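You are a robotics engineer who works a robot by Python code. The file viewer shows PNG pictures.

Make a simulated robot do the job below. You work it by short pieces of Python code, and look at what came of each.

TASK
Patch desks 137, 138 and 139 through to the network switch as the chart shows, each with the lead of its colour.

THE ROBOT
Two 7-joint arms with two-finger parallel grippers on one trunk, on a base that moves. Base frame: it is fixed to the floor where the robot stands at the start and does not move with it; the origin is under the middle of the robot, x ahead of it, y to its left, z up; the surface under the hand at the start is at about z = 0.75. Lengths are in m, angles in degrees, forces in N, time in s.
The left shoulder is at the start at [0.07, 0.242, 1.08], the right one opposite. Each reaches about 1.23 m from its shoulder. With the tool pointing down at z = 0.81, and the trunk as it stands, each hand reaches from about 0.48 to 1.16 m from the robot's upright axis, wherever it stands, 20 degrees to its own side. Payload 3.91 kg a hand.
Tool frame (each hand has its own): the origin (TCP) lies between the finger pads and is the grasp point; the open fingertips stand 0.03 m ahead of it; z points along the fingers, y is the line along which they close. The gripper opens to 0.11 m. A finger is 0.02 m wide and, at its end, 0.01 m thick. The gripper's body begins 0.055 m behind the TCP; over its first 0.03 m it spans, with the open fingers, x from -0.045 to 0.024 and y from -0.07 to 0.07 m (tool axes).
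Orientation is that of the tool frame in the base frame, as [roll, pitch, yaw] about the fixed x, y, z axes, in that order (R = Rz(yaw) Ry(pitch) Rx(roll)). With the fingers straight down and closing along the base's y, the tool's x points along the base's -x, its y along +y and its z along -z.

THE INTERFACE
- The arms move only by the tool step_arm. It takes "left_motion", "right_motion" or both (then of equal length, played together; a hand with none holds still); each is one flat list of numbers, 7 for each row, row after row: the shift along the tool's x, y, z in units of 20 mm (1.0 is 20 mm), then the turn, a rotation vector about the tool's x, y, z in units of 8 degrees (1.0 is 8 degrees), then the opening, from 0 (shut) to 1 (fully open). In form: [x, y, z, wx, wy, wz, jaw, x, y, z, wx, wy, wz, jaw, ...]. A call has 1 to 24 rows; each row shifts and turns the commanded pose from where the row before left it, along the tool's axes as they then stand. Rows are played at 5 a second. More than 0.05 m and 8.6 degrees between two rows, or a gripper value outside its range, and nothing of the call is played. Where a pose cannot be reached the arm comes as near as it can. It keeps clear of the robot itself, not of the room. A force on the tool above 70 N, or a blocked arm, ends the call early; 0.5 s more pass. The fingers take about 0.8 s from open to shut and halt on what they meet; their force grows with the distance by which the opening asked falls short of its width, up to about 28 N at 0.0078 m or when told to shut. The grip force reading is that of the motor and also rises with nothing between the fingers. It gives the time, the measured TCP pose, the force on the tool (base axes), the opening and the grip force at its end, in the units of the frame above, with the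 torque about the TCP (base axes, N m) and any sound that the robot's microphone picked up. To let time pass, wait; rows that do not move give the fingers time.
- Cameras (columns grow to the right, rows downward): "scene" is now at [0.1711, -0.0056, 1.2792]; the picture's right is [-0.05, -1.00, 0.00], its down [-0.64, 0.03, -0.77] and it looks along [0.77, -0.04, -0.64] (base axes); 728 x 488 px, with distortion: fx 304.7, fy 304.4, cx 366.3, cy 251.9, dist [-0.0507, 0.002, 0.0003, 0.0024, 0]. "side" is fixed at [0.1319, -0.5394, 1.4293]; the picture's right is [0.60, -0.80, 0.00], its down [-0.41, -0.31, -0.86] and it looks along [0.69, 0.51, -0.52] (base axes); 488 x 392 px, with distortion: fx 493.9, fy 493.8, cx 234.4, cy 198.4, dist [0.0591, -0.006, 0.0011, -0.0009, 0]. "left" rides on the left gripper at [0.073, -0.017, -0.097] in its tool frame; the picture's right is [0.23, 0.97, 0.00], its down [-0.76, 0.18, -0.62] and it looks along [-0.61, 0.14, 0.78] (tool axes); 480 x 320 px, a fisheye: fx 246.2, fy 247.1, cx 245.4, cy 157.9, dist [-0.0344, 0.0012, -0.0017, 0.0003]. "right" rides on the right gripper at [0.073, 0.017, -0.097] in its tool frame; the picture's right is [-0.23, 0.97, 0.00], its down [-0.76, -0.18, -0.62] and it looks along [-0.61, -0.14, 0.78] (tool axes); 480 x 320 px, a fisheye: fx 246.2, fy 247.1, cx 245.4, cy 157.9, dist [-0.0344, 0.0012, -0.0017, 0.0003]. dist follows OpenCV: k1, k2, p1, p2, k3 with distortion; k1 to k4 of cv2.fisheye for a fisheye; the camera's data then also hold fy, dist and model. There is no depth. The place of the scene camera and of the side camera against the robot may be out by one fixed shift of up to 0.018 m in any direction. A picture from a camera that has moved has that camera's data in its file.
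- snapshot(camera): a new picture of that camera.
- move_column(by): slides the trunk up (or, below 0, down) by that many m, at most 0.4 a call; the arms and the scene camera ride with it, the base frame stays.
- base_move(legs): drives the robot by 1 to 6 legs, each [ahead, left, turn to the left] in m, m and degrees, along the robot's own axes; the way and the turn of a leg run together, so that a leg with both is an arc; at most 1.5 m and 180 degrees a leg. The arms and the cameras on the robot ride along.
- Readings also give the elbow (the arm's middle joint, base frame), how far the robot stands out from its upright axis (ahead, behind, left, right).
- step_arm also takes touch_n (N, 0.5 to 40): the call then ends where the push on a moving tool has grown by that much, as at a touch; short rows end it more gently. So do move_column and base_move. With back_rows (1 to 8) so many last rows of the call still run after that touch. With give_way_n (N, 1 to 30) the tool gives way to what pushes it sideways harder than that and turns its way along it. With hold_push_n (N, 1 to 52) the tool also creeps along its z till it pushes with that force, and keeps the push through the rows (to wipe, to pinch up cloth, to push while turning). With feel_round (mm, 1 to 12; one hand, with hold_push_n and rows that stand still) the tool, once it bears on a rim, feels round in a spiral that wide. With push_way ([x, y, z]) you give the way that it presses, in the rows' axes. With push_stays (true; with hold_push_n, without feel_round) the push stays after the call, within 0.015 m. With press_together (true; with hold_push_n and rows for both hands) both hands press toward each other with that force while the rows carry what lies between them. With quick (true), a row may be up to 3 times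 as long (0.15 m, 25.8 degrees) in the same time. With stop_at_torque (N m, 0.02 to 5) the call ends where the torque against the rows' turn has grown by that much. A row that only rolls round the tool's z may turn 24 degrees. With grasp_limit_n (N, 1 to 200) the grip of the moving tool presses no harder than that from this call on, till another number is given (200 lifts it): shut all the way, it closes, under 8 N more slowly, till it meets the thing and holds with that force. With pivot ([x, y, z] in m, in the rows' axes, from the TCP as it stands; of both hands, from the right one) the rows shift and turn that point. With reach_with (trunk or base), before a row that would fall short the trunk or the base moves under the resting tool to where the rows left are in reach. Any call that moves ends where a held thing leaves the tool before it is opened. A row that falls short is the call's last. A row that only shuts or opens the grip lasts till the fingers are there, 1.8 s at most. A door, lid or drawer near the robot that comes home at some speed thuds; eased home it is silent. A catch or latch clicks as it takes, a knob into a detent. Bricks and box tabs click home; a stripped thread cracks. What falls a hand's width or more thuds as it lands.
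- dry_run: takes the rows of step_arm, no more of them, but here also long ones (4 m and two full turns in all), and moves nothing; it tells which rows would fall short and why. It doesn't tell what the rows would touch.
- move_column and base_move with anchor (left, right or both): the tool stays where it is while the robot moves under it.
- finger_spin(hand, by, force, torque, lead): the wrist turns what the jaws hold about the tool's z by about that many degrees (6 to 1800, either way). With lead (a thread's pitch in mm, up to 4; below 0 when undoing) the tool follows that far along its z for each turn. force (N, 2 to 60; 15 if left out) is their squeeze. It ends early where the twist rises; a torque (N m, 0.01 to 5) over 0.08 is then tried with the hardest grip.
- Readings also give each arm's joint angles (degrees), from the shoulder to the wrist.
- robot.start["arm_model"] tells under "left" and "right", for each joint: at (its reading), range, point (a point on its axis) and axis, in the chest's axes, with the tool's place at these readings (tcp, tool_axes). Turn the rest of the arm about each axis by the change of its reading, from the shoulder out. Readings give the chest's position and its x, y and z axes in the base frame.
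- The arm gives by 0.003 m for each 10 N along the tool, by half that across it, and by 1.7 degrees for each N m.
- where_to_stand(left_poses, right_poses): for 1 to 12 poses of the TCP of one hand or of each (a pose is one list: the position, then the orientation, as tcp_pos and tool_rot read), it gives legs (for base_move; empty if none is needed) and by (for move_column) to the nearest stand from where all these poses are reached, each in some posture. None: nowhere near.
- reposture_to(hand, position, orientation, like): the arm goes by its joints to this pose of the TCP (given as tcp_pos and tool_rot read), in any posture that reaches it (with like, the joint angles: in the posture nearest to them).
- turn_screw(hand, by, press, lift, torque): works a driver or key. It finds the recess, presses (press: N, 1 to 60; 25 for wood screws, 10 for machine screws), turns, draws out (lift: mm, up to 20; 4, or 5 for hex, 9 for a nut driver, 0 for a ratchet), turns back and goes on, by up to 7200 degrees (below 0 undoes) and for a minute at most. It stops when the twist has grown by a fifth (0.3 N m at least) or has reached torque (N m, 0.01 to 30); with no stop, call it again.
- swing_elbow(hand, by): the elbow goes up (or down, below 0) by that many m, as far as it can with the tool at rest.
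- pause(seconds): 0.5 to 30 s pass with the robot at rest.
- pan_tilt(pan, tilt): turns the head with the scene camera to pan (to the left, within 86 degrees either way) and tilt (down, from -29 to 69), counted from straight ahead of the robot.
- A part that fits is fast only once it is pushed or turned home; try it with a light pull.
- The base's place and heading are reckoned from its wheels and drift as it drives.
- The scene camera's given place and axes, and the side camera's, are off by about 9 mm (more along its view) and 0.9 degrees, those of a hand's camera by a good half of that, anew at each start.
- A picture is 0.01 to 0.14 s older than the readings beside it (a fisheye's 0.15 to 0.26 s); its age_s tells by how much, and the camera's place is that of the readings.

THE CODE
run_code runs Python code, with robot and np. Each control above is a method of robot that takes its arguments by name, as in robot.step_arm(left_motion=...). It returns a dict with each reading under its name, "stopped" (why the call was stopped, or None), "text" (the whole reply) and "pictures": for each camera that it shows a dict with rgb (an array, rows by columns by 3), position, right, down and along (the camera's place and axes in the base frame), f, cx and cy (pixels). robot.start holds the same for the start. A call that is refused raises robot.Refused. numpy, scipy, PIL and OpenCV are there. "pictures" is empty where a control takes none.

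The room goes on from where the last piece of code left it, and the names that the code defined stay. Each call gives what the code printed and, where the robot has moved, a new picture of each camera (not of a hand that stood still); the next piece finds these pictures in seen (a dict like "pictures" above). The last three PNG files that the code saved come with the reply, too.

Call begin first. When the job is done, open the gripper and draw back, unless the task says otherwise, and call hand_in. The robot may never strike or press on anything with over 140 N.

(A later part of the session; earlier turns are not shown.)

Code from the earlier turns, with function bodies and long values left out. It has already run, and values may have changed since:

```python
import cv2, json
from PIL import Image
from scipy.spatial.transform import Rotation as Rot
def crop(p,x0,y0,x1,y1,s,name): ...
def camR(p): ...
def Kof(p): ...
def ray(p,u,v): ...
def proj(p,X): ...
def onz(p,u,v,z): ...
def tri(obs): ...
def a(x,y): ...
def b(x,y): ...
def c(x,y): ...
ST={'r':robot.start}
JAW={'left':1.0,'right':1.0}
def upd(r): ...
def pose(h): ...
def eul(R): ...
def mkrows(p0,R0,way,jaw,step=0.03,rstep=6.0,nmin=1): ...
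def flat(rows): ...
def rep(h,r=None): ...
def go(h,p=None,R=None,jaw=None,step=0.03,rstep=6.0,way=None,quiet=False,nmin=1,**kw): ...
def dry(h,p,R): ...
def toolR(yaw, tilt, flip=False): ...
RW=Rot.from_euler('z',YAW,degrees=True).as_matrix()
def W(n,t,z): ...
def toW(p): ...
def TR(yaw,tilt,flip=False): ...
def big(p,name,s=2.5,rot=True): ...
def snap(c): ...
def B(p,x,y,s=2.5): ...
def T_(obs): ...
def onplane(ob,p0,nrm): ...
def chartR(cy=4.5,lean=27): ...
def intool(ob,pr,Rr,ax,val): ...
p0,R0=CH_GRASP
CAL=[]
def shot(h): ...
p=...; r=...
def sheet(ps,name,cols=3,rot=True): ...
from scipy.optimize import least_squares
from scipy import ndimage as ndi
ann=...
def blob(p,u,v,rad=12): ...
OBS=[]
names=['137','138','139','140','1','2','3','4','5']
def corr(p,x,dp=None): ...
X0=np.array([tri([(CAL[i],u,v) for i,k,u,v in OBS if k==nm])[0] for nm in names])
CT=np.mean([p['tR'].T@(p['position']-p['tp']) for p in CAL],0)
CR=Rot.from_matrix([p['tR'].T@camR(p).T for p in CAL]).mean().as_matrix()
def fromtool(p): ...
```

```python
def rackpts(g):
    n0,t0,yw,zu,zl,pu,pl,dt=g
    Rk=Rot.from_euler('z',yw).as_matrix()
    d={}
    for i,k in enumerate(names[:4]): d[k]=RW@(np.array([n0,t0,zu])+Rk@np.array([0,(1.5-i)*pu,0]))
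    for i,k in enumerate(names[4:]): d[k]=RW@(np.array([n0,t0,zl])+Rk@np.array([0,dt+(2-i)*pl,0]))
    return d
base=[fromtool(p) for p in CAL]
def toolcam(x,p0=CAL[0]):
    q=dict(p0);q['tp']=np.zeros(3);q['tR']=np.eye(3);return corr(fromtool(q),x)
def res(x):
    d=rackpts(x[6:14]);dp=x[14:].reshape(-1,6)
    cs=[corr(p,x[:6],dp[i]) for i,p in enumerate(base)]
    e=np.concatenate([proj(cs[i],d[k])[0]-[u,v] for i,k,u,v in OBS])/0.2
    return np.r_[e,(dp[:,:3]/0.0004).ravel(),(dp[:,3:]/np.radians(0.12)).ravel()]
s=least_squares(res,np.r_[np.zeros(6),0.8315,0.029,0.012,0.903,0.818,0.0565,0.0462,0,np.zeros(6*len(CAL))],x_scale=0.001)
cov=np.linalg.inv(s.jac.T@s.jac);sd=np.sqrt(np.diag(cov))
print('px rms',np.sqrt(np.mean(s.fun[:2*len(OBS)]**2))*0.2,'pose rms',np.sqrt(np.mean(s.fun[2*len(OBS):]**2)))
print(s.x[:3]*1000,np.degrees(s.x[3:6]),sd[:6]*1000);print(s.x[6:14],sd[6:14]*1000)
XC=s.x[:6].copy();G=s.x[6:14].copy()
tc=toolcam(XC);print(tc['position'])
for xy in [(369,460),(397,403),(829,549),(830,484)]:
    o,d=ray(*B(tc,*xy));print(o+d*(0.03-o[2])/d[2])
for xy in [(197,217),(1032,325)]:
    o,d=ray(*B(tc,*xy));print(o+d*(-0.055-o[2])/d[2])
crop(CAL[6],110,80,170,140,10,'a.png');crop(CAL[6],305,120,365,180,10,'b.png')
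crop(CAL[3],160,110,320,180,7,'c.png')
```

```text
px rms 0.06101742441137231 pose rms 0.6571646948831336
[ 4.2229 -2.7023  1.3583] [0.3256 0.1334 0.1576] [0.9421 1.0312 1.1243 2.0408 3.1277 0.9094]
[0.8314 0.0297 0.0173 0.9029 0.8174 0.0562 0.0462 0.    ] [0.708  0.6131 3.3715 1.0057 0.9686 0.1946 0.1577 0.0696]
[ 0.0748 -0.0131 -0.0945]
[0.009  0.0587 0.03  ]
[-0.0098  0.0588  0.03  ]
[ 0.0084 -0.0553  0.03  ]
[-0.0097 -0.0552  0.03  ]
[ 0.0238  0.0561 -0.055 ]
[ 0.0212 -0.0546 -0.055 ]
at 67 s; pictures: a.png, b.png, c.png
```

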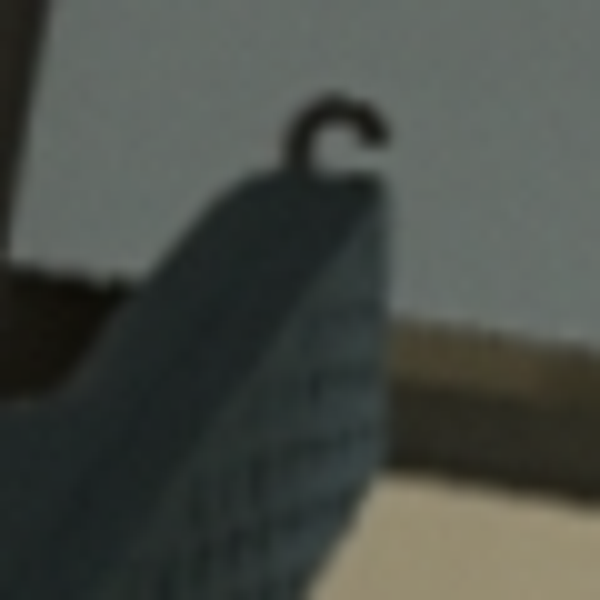

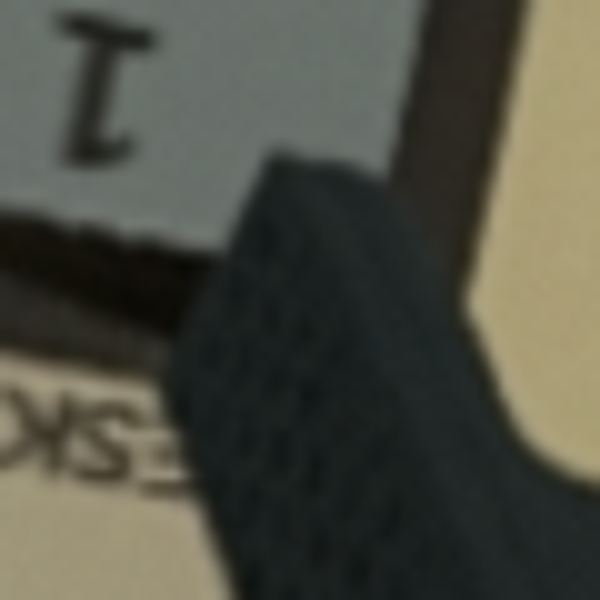

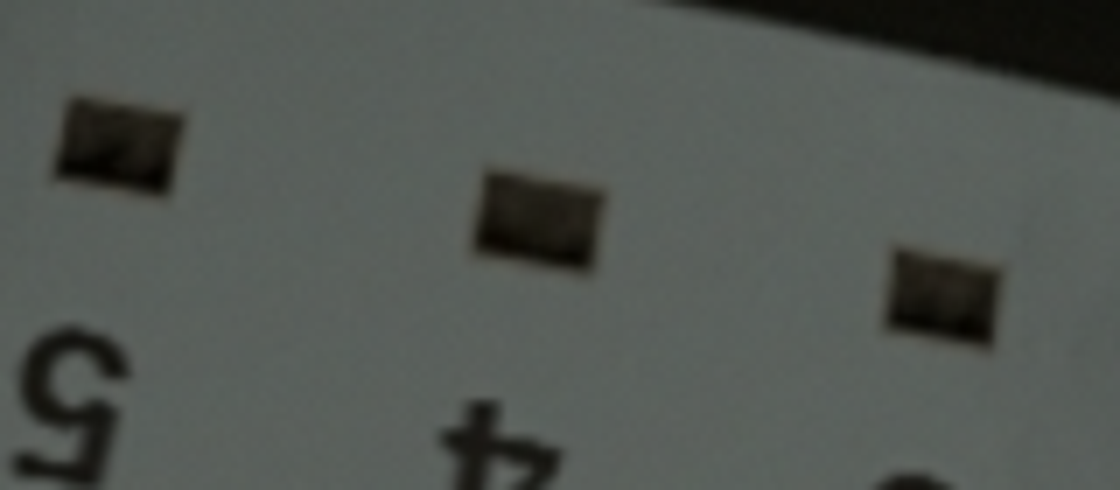

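```python
PORT=rackpts(G);RYAW=np.degrees(G[2])
def cam(p): return corr(fromtool(p),XC)
c3=cam(CAL[3]);nrm=np.array([np.cos(G[2]),np.sin(G[2]),0])
for xy in [(484,167),(609,186),(594,276),(471,255)]:
    print(onplane((c3,160+xy[0]/7-0.5,110+xy[1]/7-0.5),toW(PORT['4']),nrm)-toW(PORT['4']))
r=go('left',W(0.70,0.19,0.83),TR(-25,10))
pr1=cam(shot('left'));big(pr1,'a.png')
r=go('left',way=[(W(0.72,0.3,0.88),TR(-25,10)),(W(0.74,0.44,0.86),TR(-25,0))])
pb1=cam(shot('left'));big(pb1,'b.png')
print(r['left_joint angles'])
```

```text
[ 0.0001 -0.0061 -0.0053]
[-0.0001  0.0076 -0.0058]
[-0.0001  0.0076  0.0043]
[ 0.0001 -0.0059  0.0044]
left t 68.8 p [0.7197, -0.103, 0.8295] rot [179.9, 10.1, 131.3] F [-0.7, 0.3, 0.0] T [0.01, -0.02, 0.02] w 0.11 gf 0.1 stop None
  err mm [ 1.6339 -0.623  -0.5   ] deg [-0.0097 -0.14   -0.3825]
left t 72.0 p [0.8526, 0.1152, 0.8579] rot [180.0, -0.2, 131.6] F [0.1, 0.5, 0.0] T [-0.01, 0.01, 0.0] w 0.11 gf 0.0 stop None
  err mm [-1.0903  3.7873 -2.1   ] deg [ 0.1494  0.1329 -0.1   ]
[93.3, 66.2, -97.6, 105.2, -90.2, 85.1, -166.4]
at 72 s; pictures: scene, left, side, a.png, b.png
```

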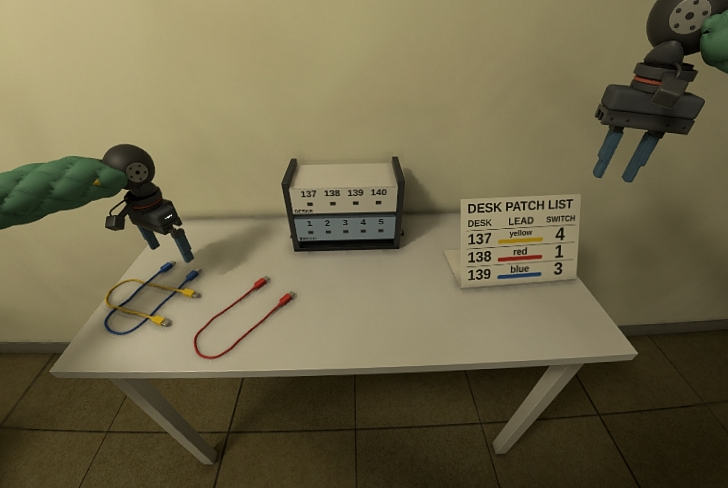

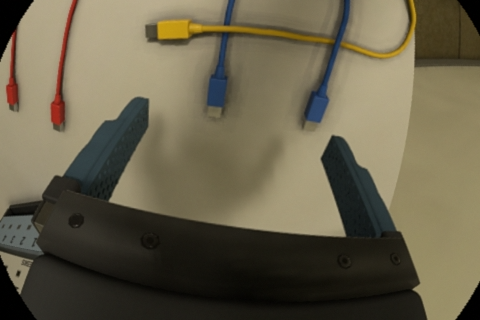

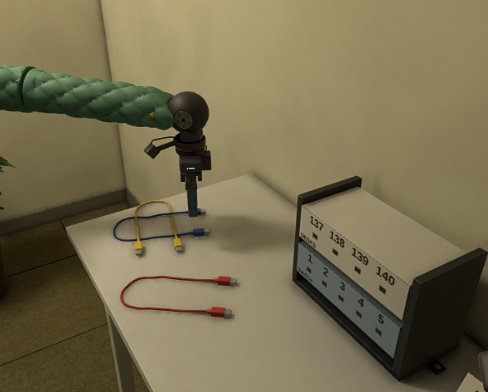

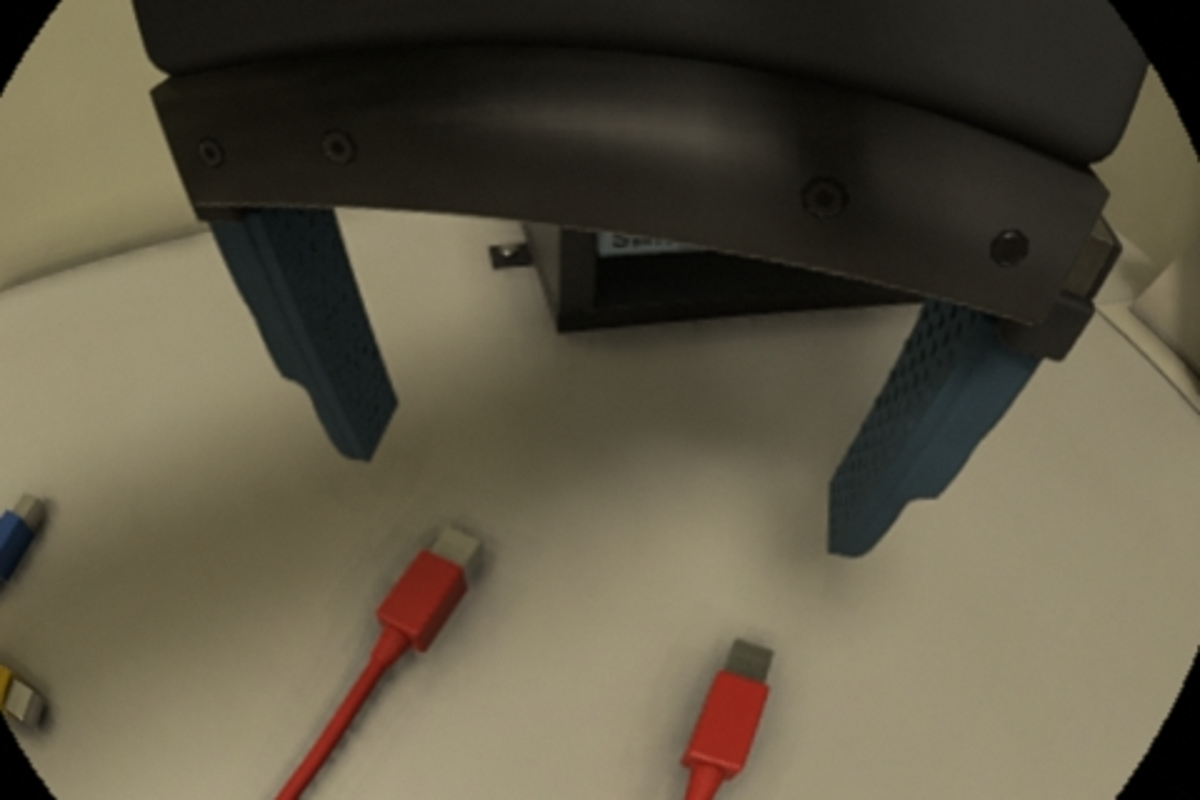

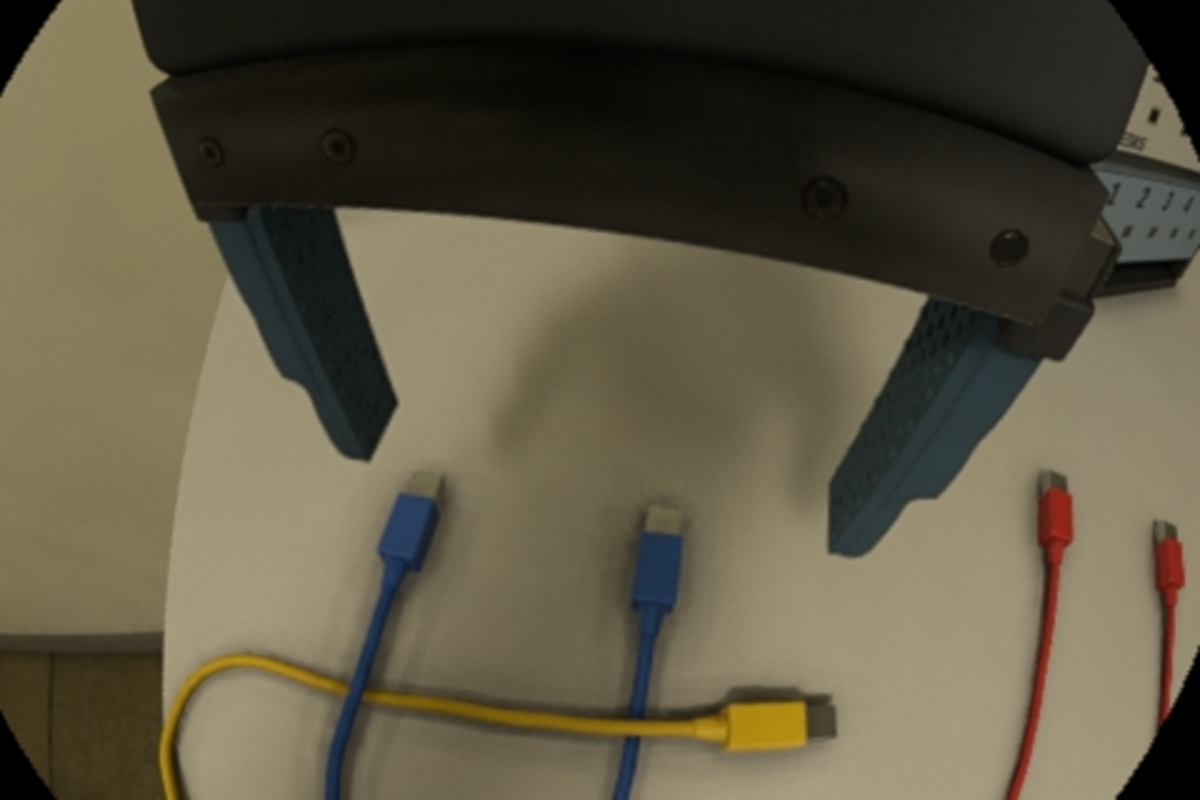

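```python
for xy in [(719,671),(769,685),(741,768),(686,755)]: print(toW(onz(*B(pr1,*xy),0.763)))
r=go('left',way=[(W(0.66,0.47,0.88),TR(-20,5))])
pb2=cam(shot('left'));big(pb2,'a.png')
r=go('left',way=[(W(0.66,0.3,0.88),TR(-25,30)),(W(0.645,0.172,0.815),TR(-30,42))])
pr2=cam(shot('left'));big(pr2,'b.png');print(r['left_joint angles'])
```

```text
[0.6665 0.1655 0.763 ]
[0.6587 0.154  0.763 ]
[0.6391 0.1686 0.763 ]
[0.6465 0.1805 0.763 ]
left t 74.1 p [0.7897, 0.1695, 0.8831] rot [-179.9, 5.0, 137.1] F [-0.5, 1.1, -0.8] T [-0.01, -0.01, 0.0] w 0.11 gf 0.1 stop None
  err mm [-2.381  -1.1098  3.1   ] deg [-0.0727  0.0681  0.3913]
left t 78.0 p [0.6622, -0.097, 0.8127] rot [179.9, 42.1, 126.3] F [0.6, -0.1, -0.3] T [-0.02, 0.0, -0.04] w 0.11 gf 0.1 stop None
  err mm [ 1.7683  0.1541 -2.3   ] deg [-0.0362 -0.1192 -0.333 ]
[80.5, 61.4, -96.0, 133.8, -137.9, 54.5, -123.9]
at 79 s; pictures: scene, left, side, a.png, b.png
```

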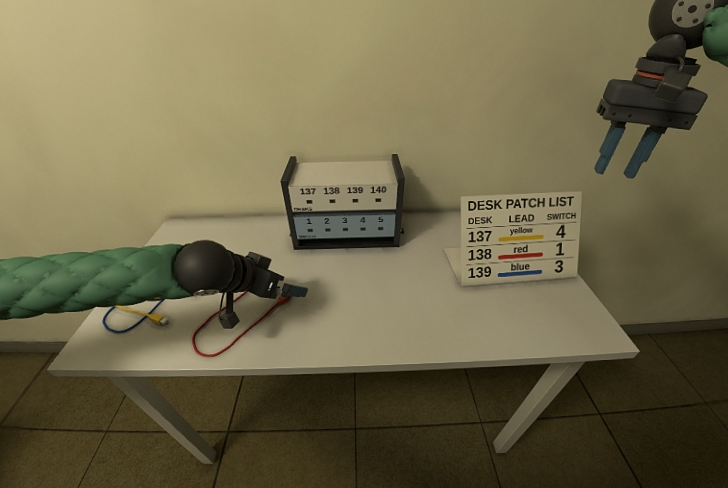

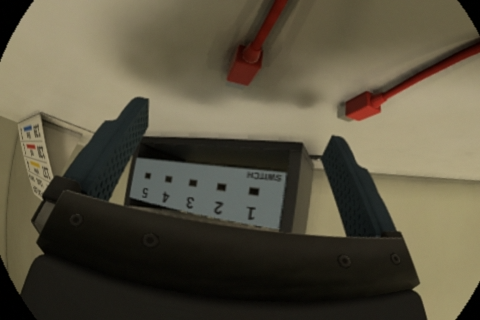

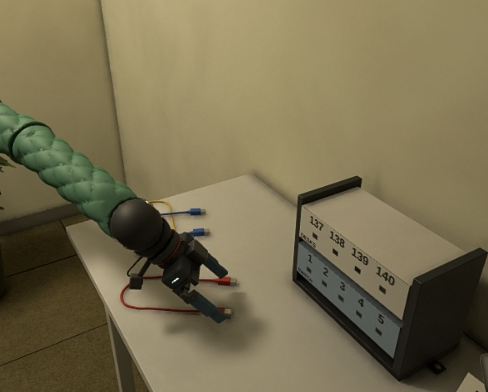

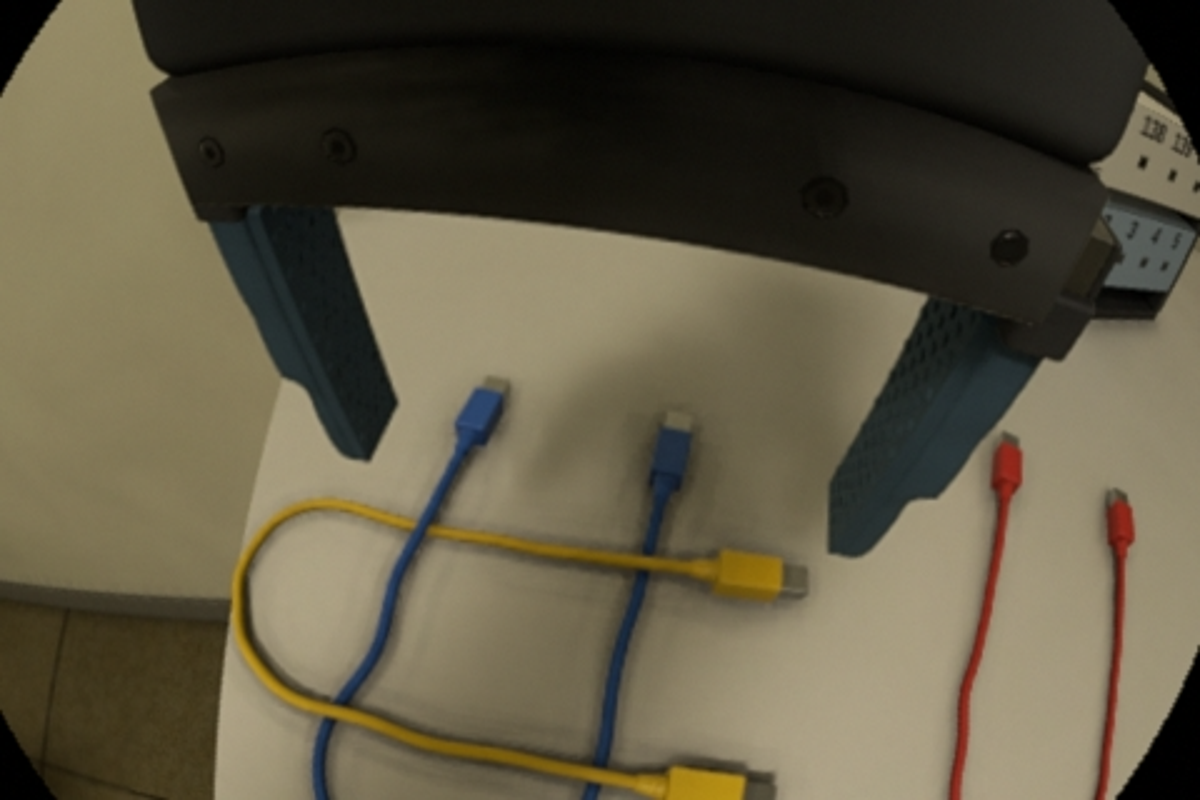

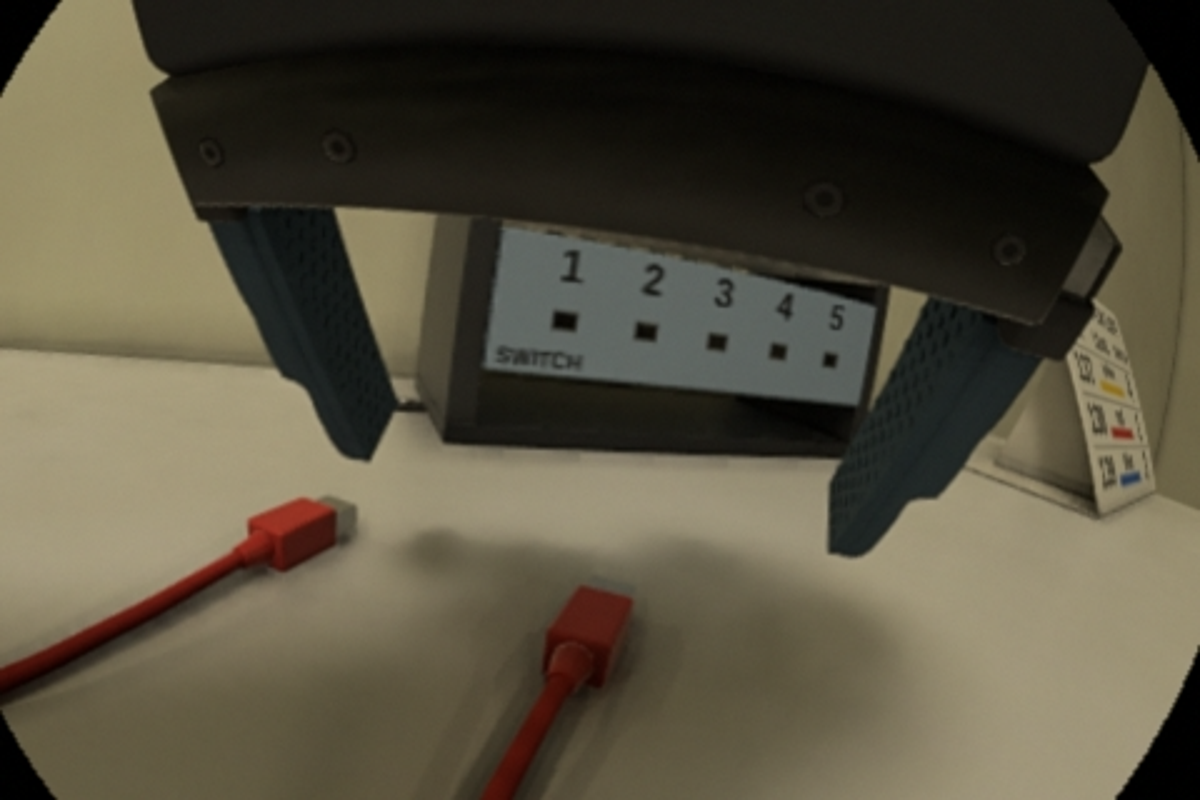

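```python
from scipy.spatial import ConvexHull
DIM=[0.025,0.0145,0.012]
def plugR(y,pt=0,rl=0): return RW@Rot.from_euler('ZYX',[y,pt,rl],degrees=True).as_matrix()
def boxpts(c,R,x0,x1,w,h): return np.array([c+R@np.array([x,sy*w/2,sz*h/2]) for x in (x0,x1) for sy in (-1,1) for sz in (-1,1)])
EDG=[(0,1),(0,2),(1,3),(2,3),(4,5),(4,6),(5,7),(6,7),(0,4),(1,5),(2,6),(3,7)]
def cmap(p,col):
    f=p['rgb'].astype(float);R_,G_,B_=f[...,0],f[...,1],f[...,2]
    if col=='red': return -G_
    if col=='blue': return -R_
    return -B_
def edgeobs(p,col,c,R,dim,rng=3.0,occ=None):
    V=boxpts(c,R,-dim[0],0,dim[1],dim[2]);uv=proj(p,V);hull=ConvexHull(uv).vertices;ctr=uv.mean(0);m=cmap(p,col);out=[]
    rel=proj(p,[c+R@np.array([-dim[0]-s,0,0]) for s in np.linspace(0,0.03,12)]);sc=p['f']/np.linalg.norm(c-p['position'])
    for i in range(len(hull)):
        a_,b_=hull[i],hull[(i+1)%len(hull)];d=uv[b_]-uv[a_];ln=np.linalg.norm(d)
        if ln<4: continue
        nr=np.array([d[1],-d[0]])/ln
        if nr@(uv[a_]-ctr)<0: nr=-nr
        for f in np.linspace(1.8/ln,1-1.8/ln,max(2,int(ln/2))):
            q=uv[a_]+f*d
            if np.min(np.linalg.norm(rel-(q+nr*1.5),axis=1))<0.0045*sc+1.5: continue
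            if occ is not None and ndi.map_coordinates(occ.astype(float),[[q[1]+2*nr[1]],[q[0]+2*nr[0]]],order=0)[0]>0.5: continue
            ss=np.arange(-rng,rng+0.01,0.2);pr_=ndi.map_coordinates(m,[q[1]+ss*nr[1],q[0]+ss*nr[0]],order=3,mode='nearest')
            g=-np.gradient(pr_,0.2);j=np.argmax(g)
            if g[j]<4 or j==0 or j==len(g)-1: continue
            out.append((a_,b_,f,q+ss[j]*nr,nr))
    return out
def fitplug(views,col,x0,free,iters=(5,3,2,2),occ=None,mk=None):
    x=np.array(x0,float);sc=np.array([1e-3]*3+[1.]*3+[1e-3]*3)
    mk=mk or (lambda x:(W(*x[:3]),plugR(*x[3:6])))
    for rng in iters:
        ob=[edgeobs(p,col,*mk(x),x[6:],rng,occ) for p in views]
        def rs(z):
            y=x.copy();y[free]=z;V=boxpts(*mk(y),-y[6],0,y[7],y[8]);e=[]
            for p,o in zip(views,ob):
                uv=proj(p,V);e+=[(uv[a_]+f*(uv[b_]-uv[a_])-q)@nr for a_,b_,f,q,nr in o]
            return np.r_[e,0.03*(z-np.array(x0)[free])/sc[free]]
        s=least_squares(rs,x[free],x_scale=sc[free],loss='soft_l1',f_scale=0.4);x[free]=s.x
    return x,np.sqrt(np.mean(s.fun**2)),[len(o) for o in ob]
TIP=[0.012,0.0117,0.008]
def drawplug(p,c,R,dim=None,s=10,half=35,extra=()):
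    dim=DIM if dim is None else dim
    ctr=proj(p,c+R@np.array([-0.008,0,0]))[0];x0,y0=int(ctr[0])-half,int(ctr[1])-half
    im=np.array(Image.fromarray(p['rgb']).crop((x0,y0,x0+2*half,y0+2*half)).resize((2*half*s,2*half*s),Image.BICUBIC))
    im=np.clip(im.astype(float)*1.4,0,255).astype(np.uint8)
    for V,cl in [(boxpts(c,R,-dim[0],0,dim[1],dim[2]),(0,255,0)),(boxpts(c,R,0,TIP[0],TIP[1],TIP[2]),(0,255,255))]+list(extra):
        uv=(proj(p,V)-[x0,y0]+0.5)*s
        for a_,b_ in EDG: cv2.line(im,tuple(int(v) for v in uv[a_]),tuple(int(v) for v in uv[b_]),cl,1,cv2.LINE_AA)
    return np.rot90(im,2)
for k,(u1,u2) in {'FL':((719,671),(581,586)),'FR':((769,685),(634,598)),'BR':((741,768),(610,648)),'BL':((686,755),(547,630))}.items(): print(k,T_([B(pr1,*u1),B(pr2,*u2)]))
xr2,e,nn=fitplug([pr1,pr2],'red',[0.6626,0.160,0.757,-36,0,0]+DIM,[0,1,2,3,6,7,8]);print(xr2,e,nn)
f1=toW(onz(*B(pr1,444,559),xr2[2]+0.006))
xr1,e,nn=fitplug([pr1,pr2],'red',[f1[0],f1[1],xr2[2],-36,0,0]+DIM,[0,1,2,3,6,7,8]);print(xr1,e,nn)
Image.fromarray(np.vstack([np.hstack([drawplug(p,W(*x[:3]),plugR(*x[3:6]),x[6:],s=8) for p in (pr1,pr2)]) for x in (xr2,xr1)])).save('a.png')
```

```text
FL (array([0.6674, 0.1637, 0.7599]), array([0.6598, 0.6598]))
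FR (array([0.6594, 0.1521, 0.7601]), array([0.5641, 0.5641]))
BR (array([0.6396, 0.1668, 0.7592]), array([0.5204, 0.5204]))
BL (array([0.6469, 0.1793, 0.7603]), array([0.5836, 0.5836]))
[  0.6639   0.158    0.7538 -35.5857   0.       0.       0.025    0.0143   0.0121] 0.5395524939939857 [50, 45]
[  0.7178   0.2318   0.7542 -36.1027   0.       0.       0.0253   0.0143   0.012 ] 0.22982129595168657 [49, 43]
at 79 s; pictures: a.png
```

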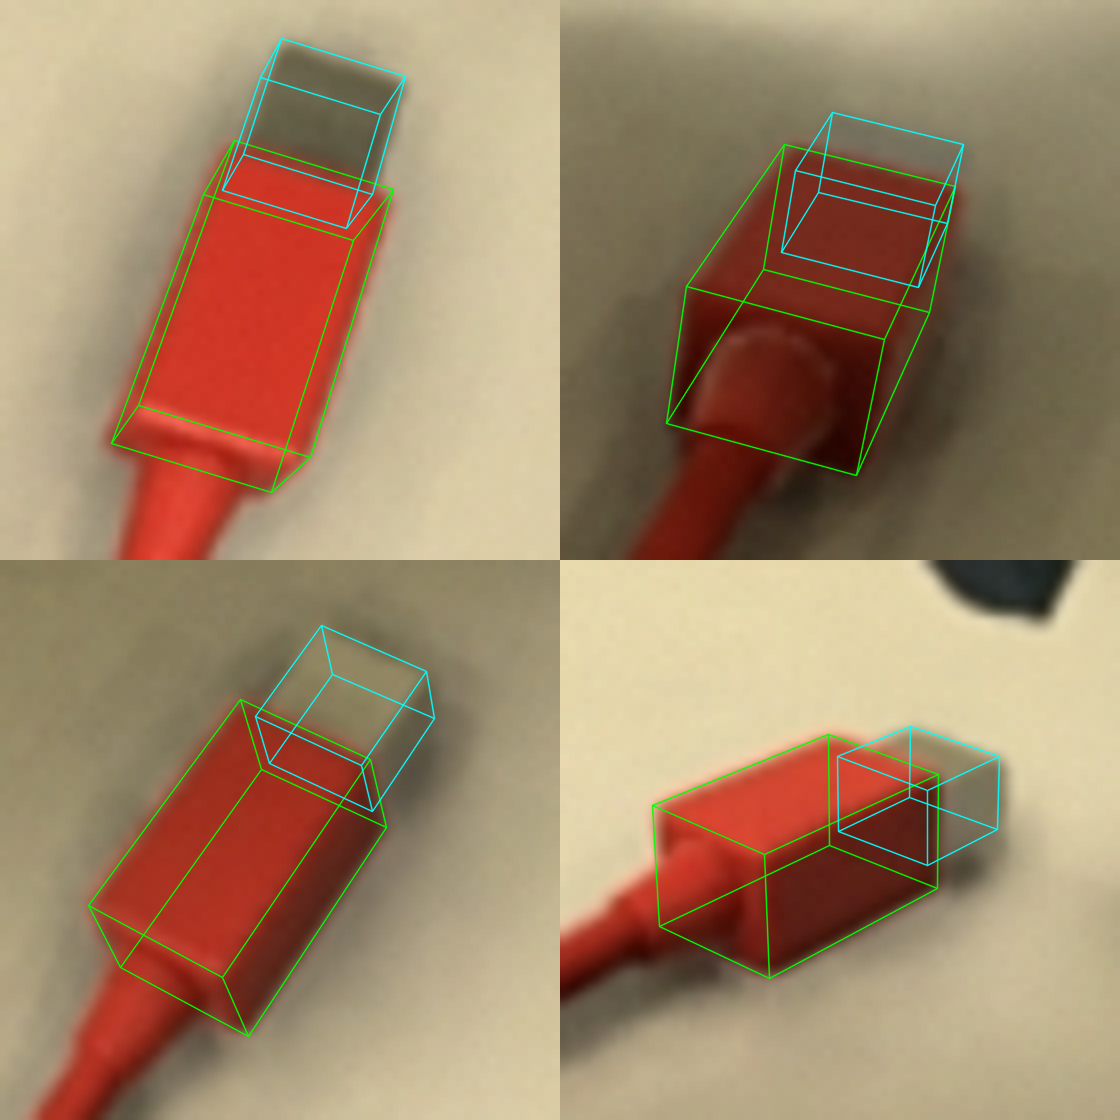

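```python
DIM=[0.025,0.0143,0.012]
def settle(h,p,R,tol=0.0007,n=3,**kw):
    for i in range(n):
        pe,Re=pose(h)
        if np.linalg.norm(pe-p)<tol and np.degrees(Rot.from_matrix(Re@R.T).magnitude())<0.5: break
        r=go(h,p,R,quiet=True,**kw)
        if r['stopped']: print('stopped',r['stopped']);break
    pe,Re=pose(h);print('settle',i,'err',toW(pe-p)*1000,toW(np.degrees(Rot.from_matrix(Re@R.T).as_rotvec())),'F',toW(ST['r'][h+'_ft_force']))
def graspose(x,tilt=45,back=0.017,clear=0.001,zt=0.749):
    R=TR(x[3],tilt);c=W(*x[:3]);f=plugR(x[3])[:,0]
    corner=c-f*back;corner[2]=zt+clear
    return corner-R@np.array([0.01,0,0.03]),R
pg,Rg=graspose(xr2)
r=go('left',pg+[0,0,0.015],Rg,jaw=0.3)
settle('left',pg+[0,0,0.008],Rg)
r=go('left',pg+[0,0,-0.006],Rg,touch_n=2,step=0.002)
print(r['text'][:300])
r=upd(robot.pause(seconds=0.5));rep('left')
pe,Re=pose('left');print('corner z',(pe+Re@np.array([0.01,0,0.03]))[2])
```

```text
left t 79.5 p [0.6588, -0.092, 0.7934] rot [179.5, 44.7, 121.2] F [0.1, 0.4, -0.3] T [-0.05, -0.01, 0.02] w 0.0326 gf 0.0 stop None
  err mm [ 2.6677 -1.1363  0.1157] deg [ 0.4401 -0.1481  0.4383]
settle 2 err [-0.7655  0.9374 -1.0843] [-0.1725  0.1235 -0.2265] F [ 0.9198 -0.366  -0.4   ]
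left t 83.1 p [0.6557, -0.0887, 0.7776] rot [-179.8, 45.1, 121.2] F [0.2, 1.0, 1.6] T [-0.03, -0.02, 0.03] w 0.0326 gf 0.0 stop stopped in row 6 (left hand): the force on the tool changed by as much as was asked; the commanded pose now lies on the row's line, as far along as the tool got
  err mm [-0.4323  2.1637  5.3157] deg [-0.1587  0.0692 -0.0559]
clock: 83.1
left_tcp_pos: [0.6557, -0.0887, 0.7776]
left_tool_rot: [-179.8, 45.1, 121.2]
left_ft_force: [0.2, 1.0, 1.6]
left_ft_torque: [-0.03, -0.02, 0.03]
left_width: 0.0326
left_gripper_force: 0.0
left_joint angles: [76.9, 63.3, -97.4, 133.3, -142.6, 46.7, -127.4]
left_elbow: [0.5878, 0.5217, 1.0
left t 83.6 p [0.6557, -0.0888, 0.7776] rot [-180.0, 44.9, 121.1] F [-1.2, 0.9, 0.0] T [0.04, -0.04, 0.04] w 0.0326 gf 0.6 stop None
corner z 0.7492910891614772
at 84 s; pictures: scene, left, side
```

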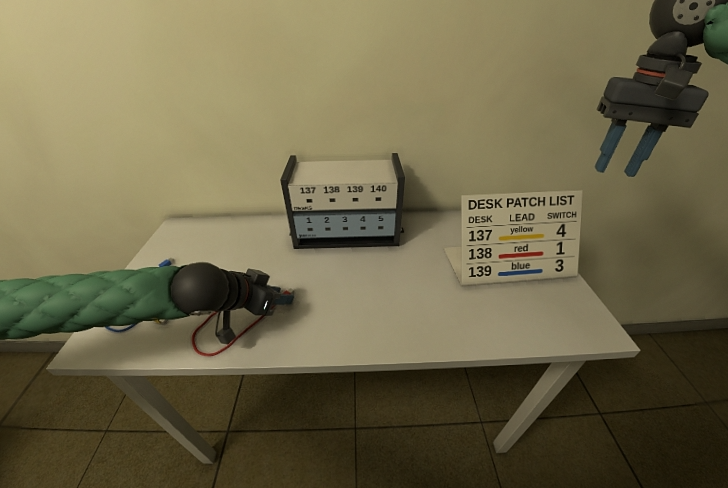

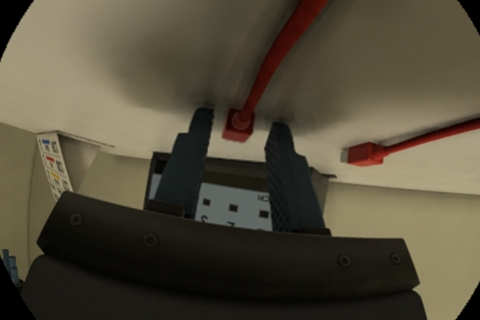

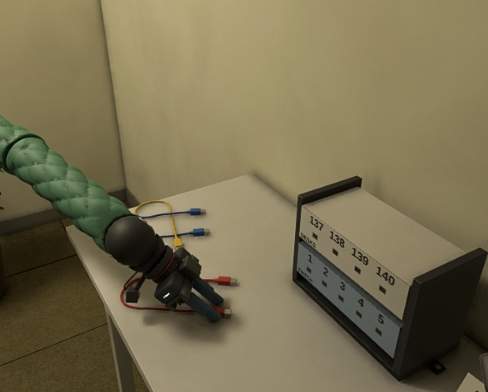

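```python
q=cam(shot('left'))
x,e,nn=fitplug([q],'red',xr2,[0,1,2,3]);print(x,e,nn)
print('front in tool',q['tR'].T@(W(*x[:3])-q['tp']))
im1=drawplug(q,W(*x[:3]),plugR(*x[3:6]),s=6,half=55)
r=go('left',q['tp']+[0,0,0.0008],Rg,jaw=0.2)
r=upd(robot.step_arm(left_motion=[0,0,0,0,0,0,0.0]));JAW['left']=0.0
q2=cam(shot('left'));rep('left')
Image.fromarray(np.hstack([im1,drawplug(q2,W(*x[:3]),plugR(*x[3:6]),s=6,half=55)])).save('a.png')
```

```text
[  0.6633   0.1587   0.7557 -35.132    0.       0.       0.025    0.0143   0.0121] 0.5578355643641714 [45]
front in tool [-0.0073 -0.0003  0.0382]
left t 84.7 p [0.6555, -0.0891, 0.7803] rot [179.8, 45.3, 120.9] F [0.2, 0.1, 0.2] T [0.02, 0.02, -0.02] w 0.0214 gf 0.0 stop None
  err mm [-0.2 -0.2  1.9] deg [-0.1845 -0.2754 -0.0726]
left t 86.0 p [0.655, -0.0895, 0.7805] rot [179.7, 45.2, 121.0] F [-0.5, -0.6, 0.5] T [0.01, 0.0, 0.01] w 0.0139 gf 28.0 stop None
at 86 s; pictures: scene, left, side, a.png
```

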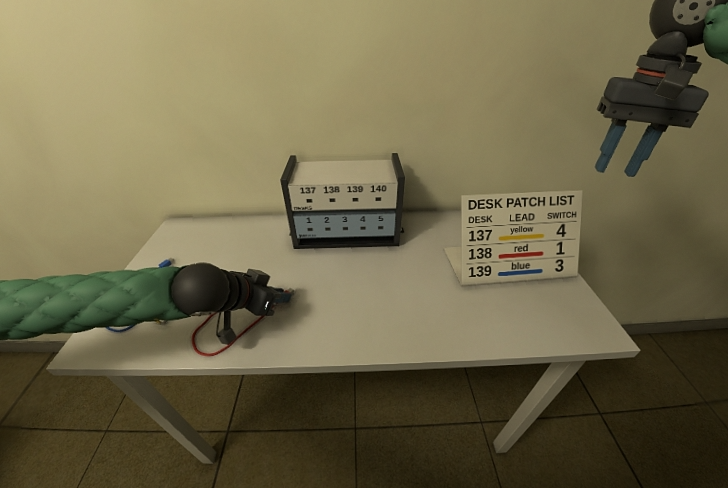

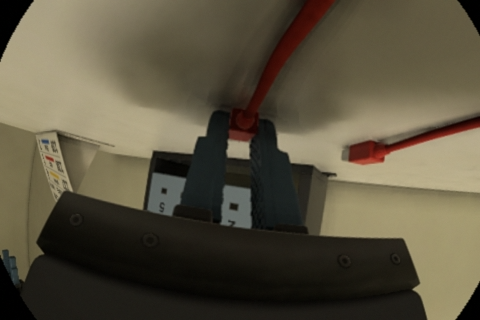

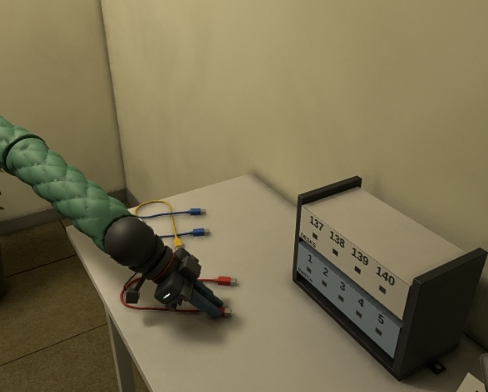

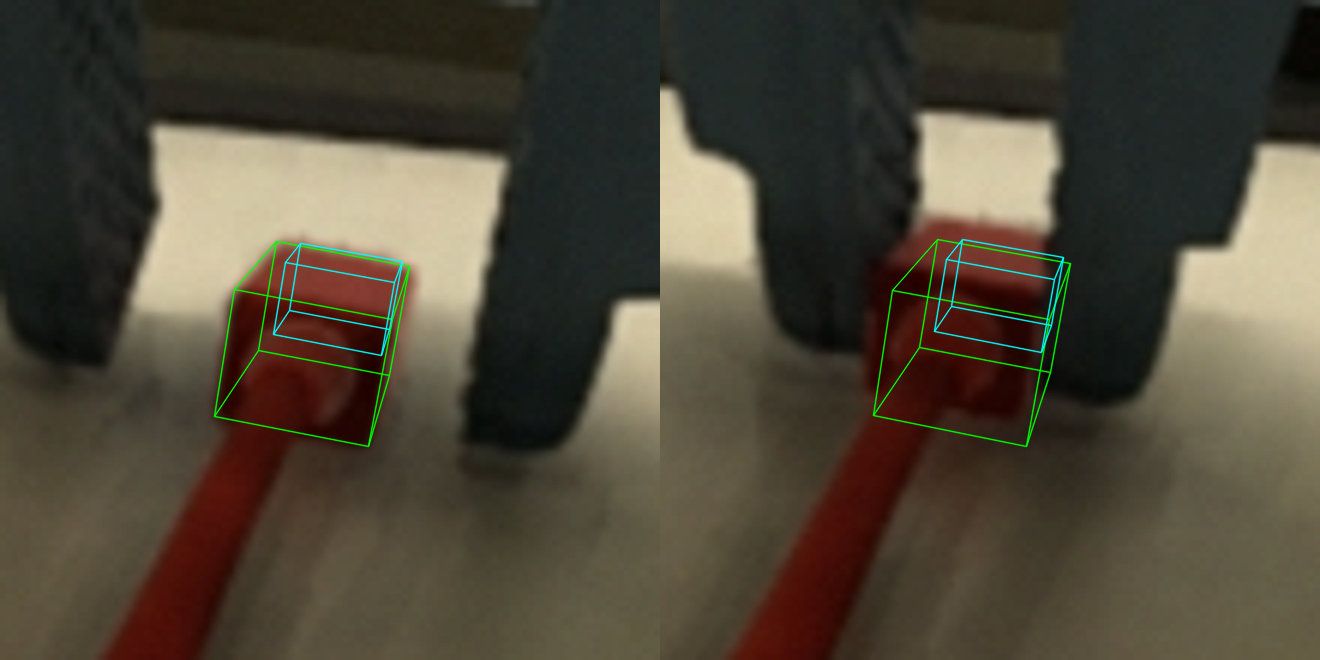

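```python
pe,Re=pose('left')
r=go('left',pe+[0,0,0.006],Re,touch_n=8,step=0.002)
Rins=TR(RYAW,45);NIN=plugR(RYAW)[:,0];TIN=plugR(RYAW)[:,1]
FT=np.array([-0.007,0.0,0.0385])
def tcp_for(port,gap,R,ft): return PORT[port]-NIN*(gap+TIP[0])-R@ft
r=go('left',way=[(pe+[0,0,0.04],Re),(tcp_for('1',0.03,Rins,FT),Rins)],step=0.015,rstep=4)
q3=cam(shot('left'));big(q3,'a.png')
crop(q3,200,80,290,170,10,'b.png')
```

```text
left t 87.0 p [0.6555, -0.0888, 0.7845] rot [179.7, 45.2, 121.0] F [0.1, -0.2, 0.4] T [0.05, -0.01, -0.03] w 0.0139 gf 27.8 stop None
  err mm [ 0.5  0.7 -2. ] deg [0. 0. 0.]
left t 90.0 p [0.743, -0.1889, 0.8397] rot [179.9, 44.8, 157.8] F [0.6, -0.4, 0.0] T [0.01, 0.02, 0.0] w 0.0139 gf 27.4 stop None
  err mm [ 1.2216 -0.9376  0.0155] deg [0.1413 0.1583 0.1768]
at 90 s; pictures: scene, left, side, a.png, b.png
```

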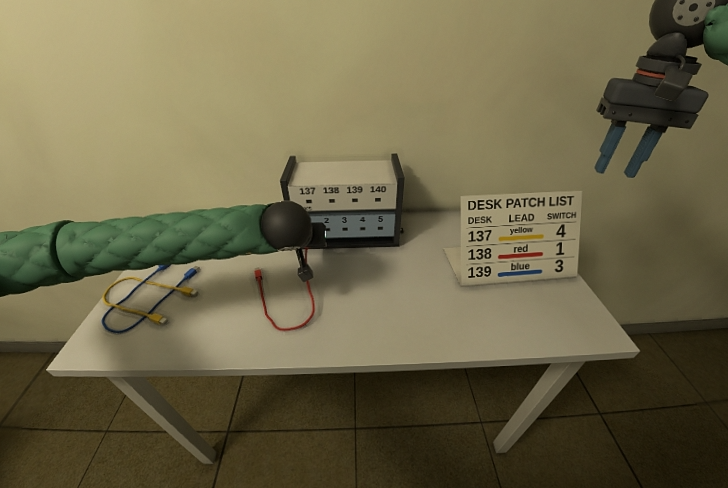

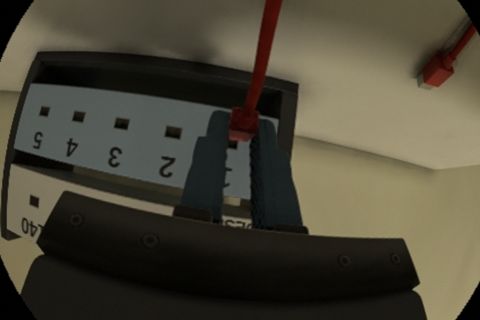

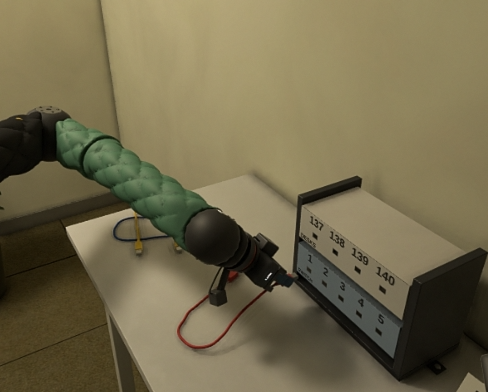

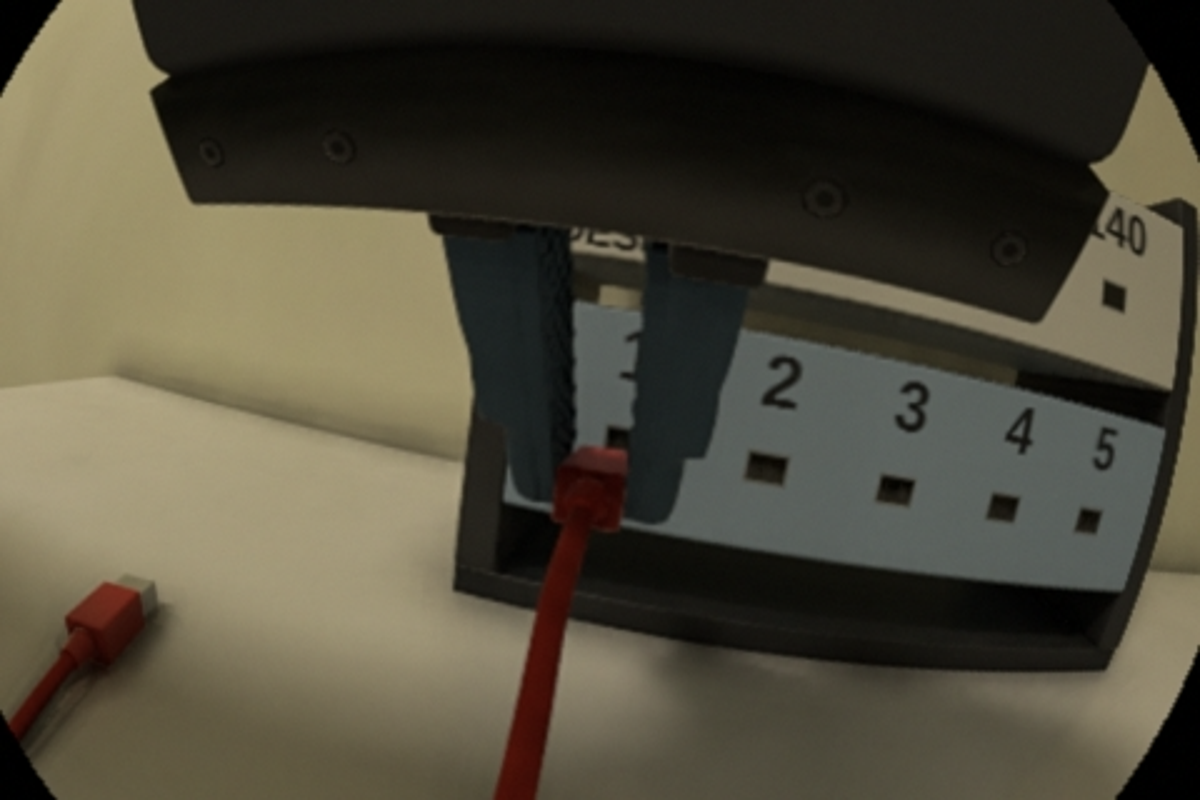

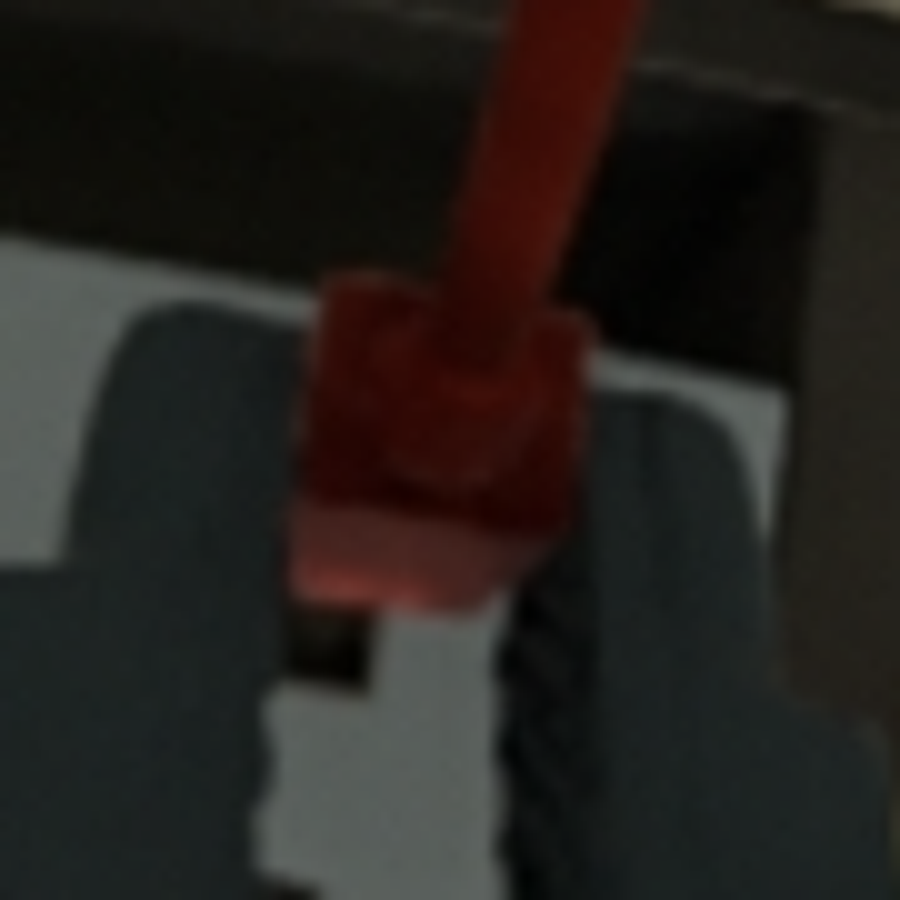

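```python
def pnp(p,keys,verbose=True):
    ob=[]
    for k in keys:
        u,v=proj(p,PORT[k])[0];uu,vv,ar=blob(p,u,v,rad=13);uu,vv,ar=blob(p,uu,vv,rad=13);ob.append((k,uu,vv))
    def rs(dp):
        c=corr(p,np.zeros(6),dp)
        return np.r_[np.concatenate([proj(c,PORT[k])[0]-[u,v] for k,u,v in ob])/0.1,dp[:3]/0.0008,dp[3:]/np.radians(0.2)]
    s=least_squares(rs,np.zeros(6),x_scale=0.001);c=corr(p,np.zeros(6),s.x)
    Rd=Rot.from_rotvec(s.x[3:]).as_matrix();c['tp']=c['position']+Rd@(p['tp']-p['position']);c['tR']=Rd@p['tR']
    if verbose: print('pnp px',np.round(s.fun[:2*len(ob)]*0.1,2),'tcp shift',toW(c['tp']-p['tp'])*1000,'rot',toW(np.degrees(s.x[3:])))
    return c
def inhandR(pitch,tilt=45): return toolR(0,tilt).T@Rot.from_euler('y',pitch,degrees=True).as_matrix()
def fit_inhand(p,pts,ft0,tilt=45):
    # pts: list of (plug-frame point, u, v)
    def rs(x):
        c=p['tp']+p['tR']@x[:3];R=p['tR']@inhandR(x[3],tilt)
        return np.r_[np.concatenate([proj(p,c+R@np.array(X))[0]-[u,v] for X,u,v in pts])/0.4,(x[:3]-ft0)/0.002,x[3]/4]
    s=least_squares(rs,np.r_[ft0,0],x_scale=[1e-3]*3+[1]);print('inhand',s.x,np.round(s.fun*0.4,2));return s.x
L_,W_,H_=DIM
def cp(x,y,x0=200,y0=80,s=10): return (x0+x/s-0.5,y0+y/s-0.5)
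pts=[((-L_,-W_/2,-H_/2),*cp(322,268)),((-L_,W_/2,-H_/2),*cp(598,315)),((-L_,W_/2,H_/2),*cp(572,535)),((-L_,-W_/2,H_/2),*cp(295,498)),((0,W_/2,H_/2),*cp(476,620))]
ih=fit_inhand(q3,pts,FT)
c3=pnp(q3,['2','3','4','5','140'])
def plugnow(p,ih,tilt=45): return p['tp']+p['tR']@ih[:3],p['tR']@inhandR(ih[3],tilt)
def offs(p,ih,port,tilt=45):
    c,R=plugnow(p,ih,tilt);Rk=plugR(RYAW);d=Rk.T@(c+R[:,0]*TIP[0]-PORT[port]);print('tip-port mm',d*1000,'ang(yaw,pitch,roll)',Rot.from_matrix(Rk.T@R).as_euler('ZYX',degrees=True));return d
offs(c3,ih,'1')
def portbox(k): return (boxpts(PORT[k],plugR(RYAW),0,0.0001,0.0135,0.01),(255,255,0))
Image.fromarray(drawplug(c3,*plugnow(c3,ih),extra=[portbox('1')])).save('a.png')
```

```text
inhand [-0.0041  0.0009  0.0348  0.1126] [ 0.94 -0.04 -0.13  0.68 -0.88  0.47 -0.35 -1.09  0.45  0.03  0.58  0.19 -0.75  0.01]
pnp px [-0.01  0.02  0.06 -0.01 -0.01  0.01 -0.06 -0.05  0.02  0.03] tcp shift [-0.6923  1.9892  1.4046] rot [-0.0494 -0.1425  0.0809]
tip-port mm [-35.2007   0.8184   0.0271] ang(yaw,pitch,roll) [0.1577 0.171  0.0188]
at 90 s; pictures: a.png
```

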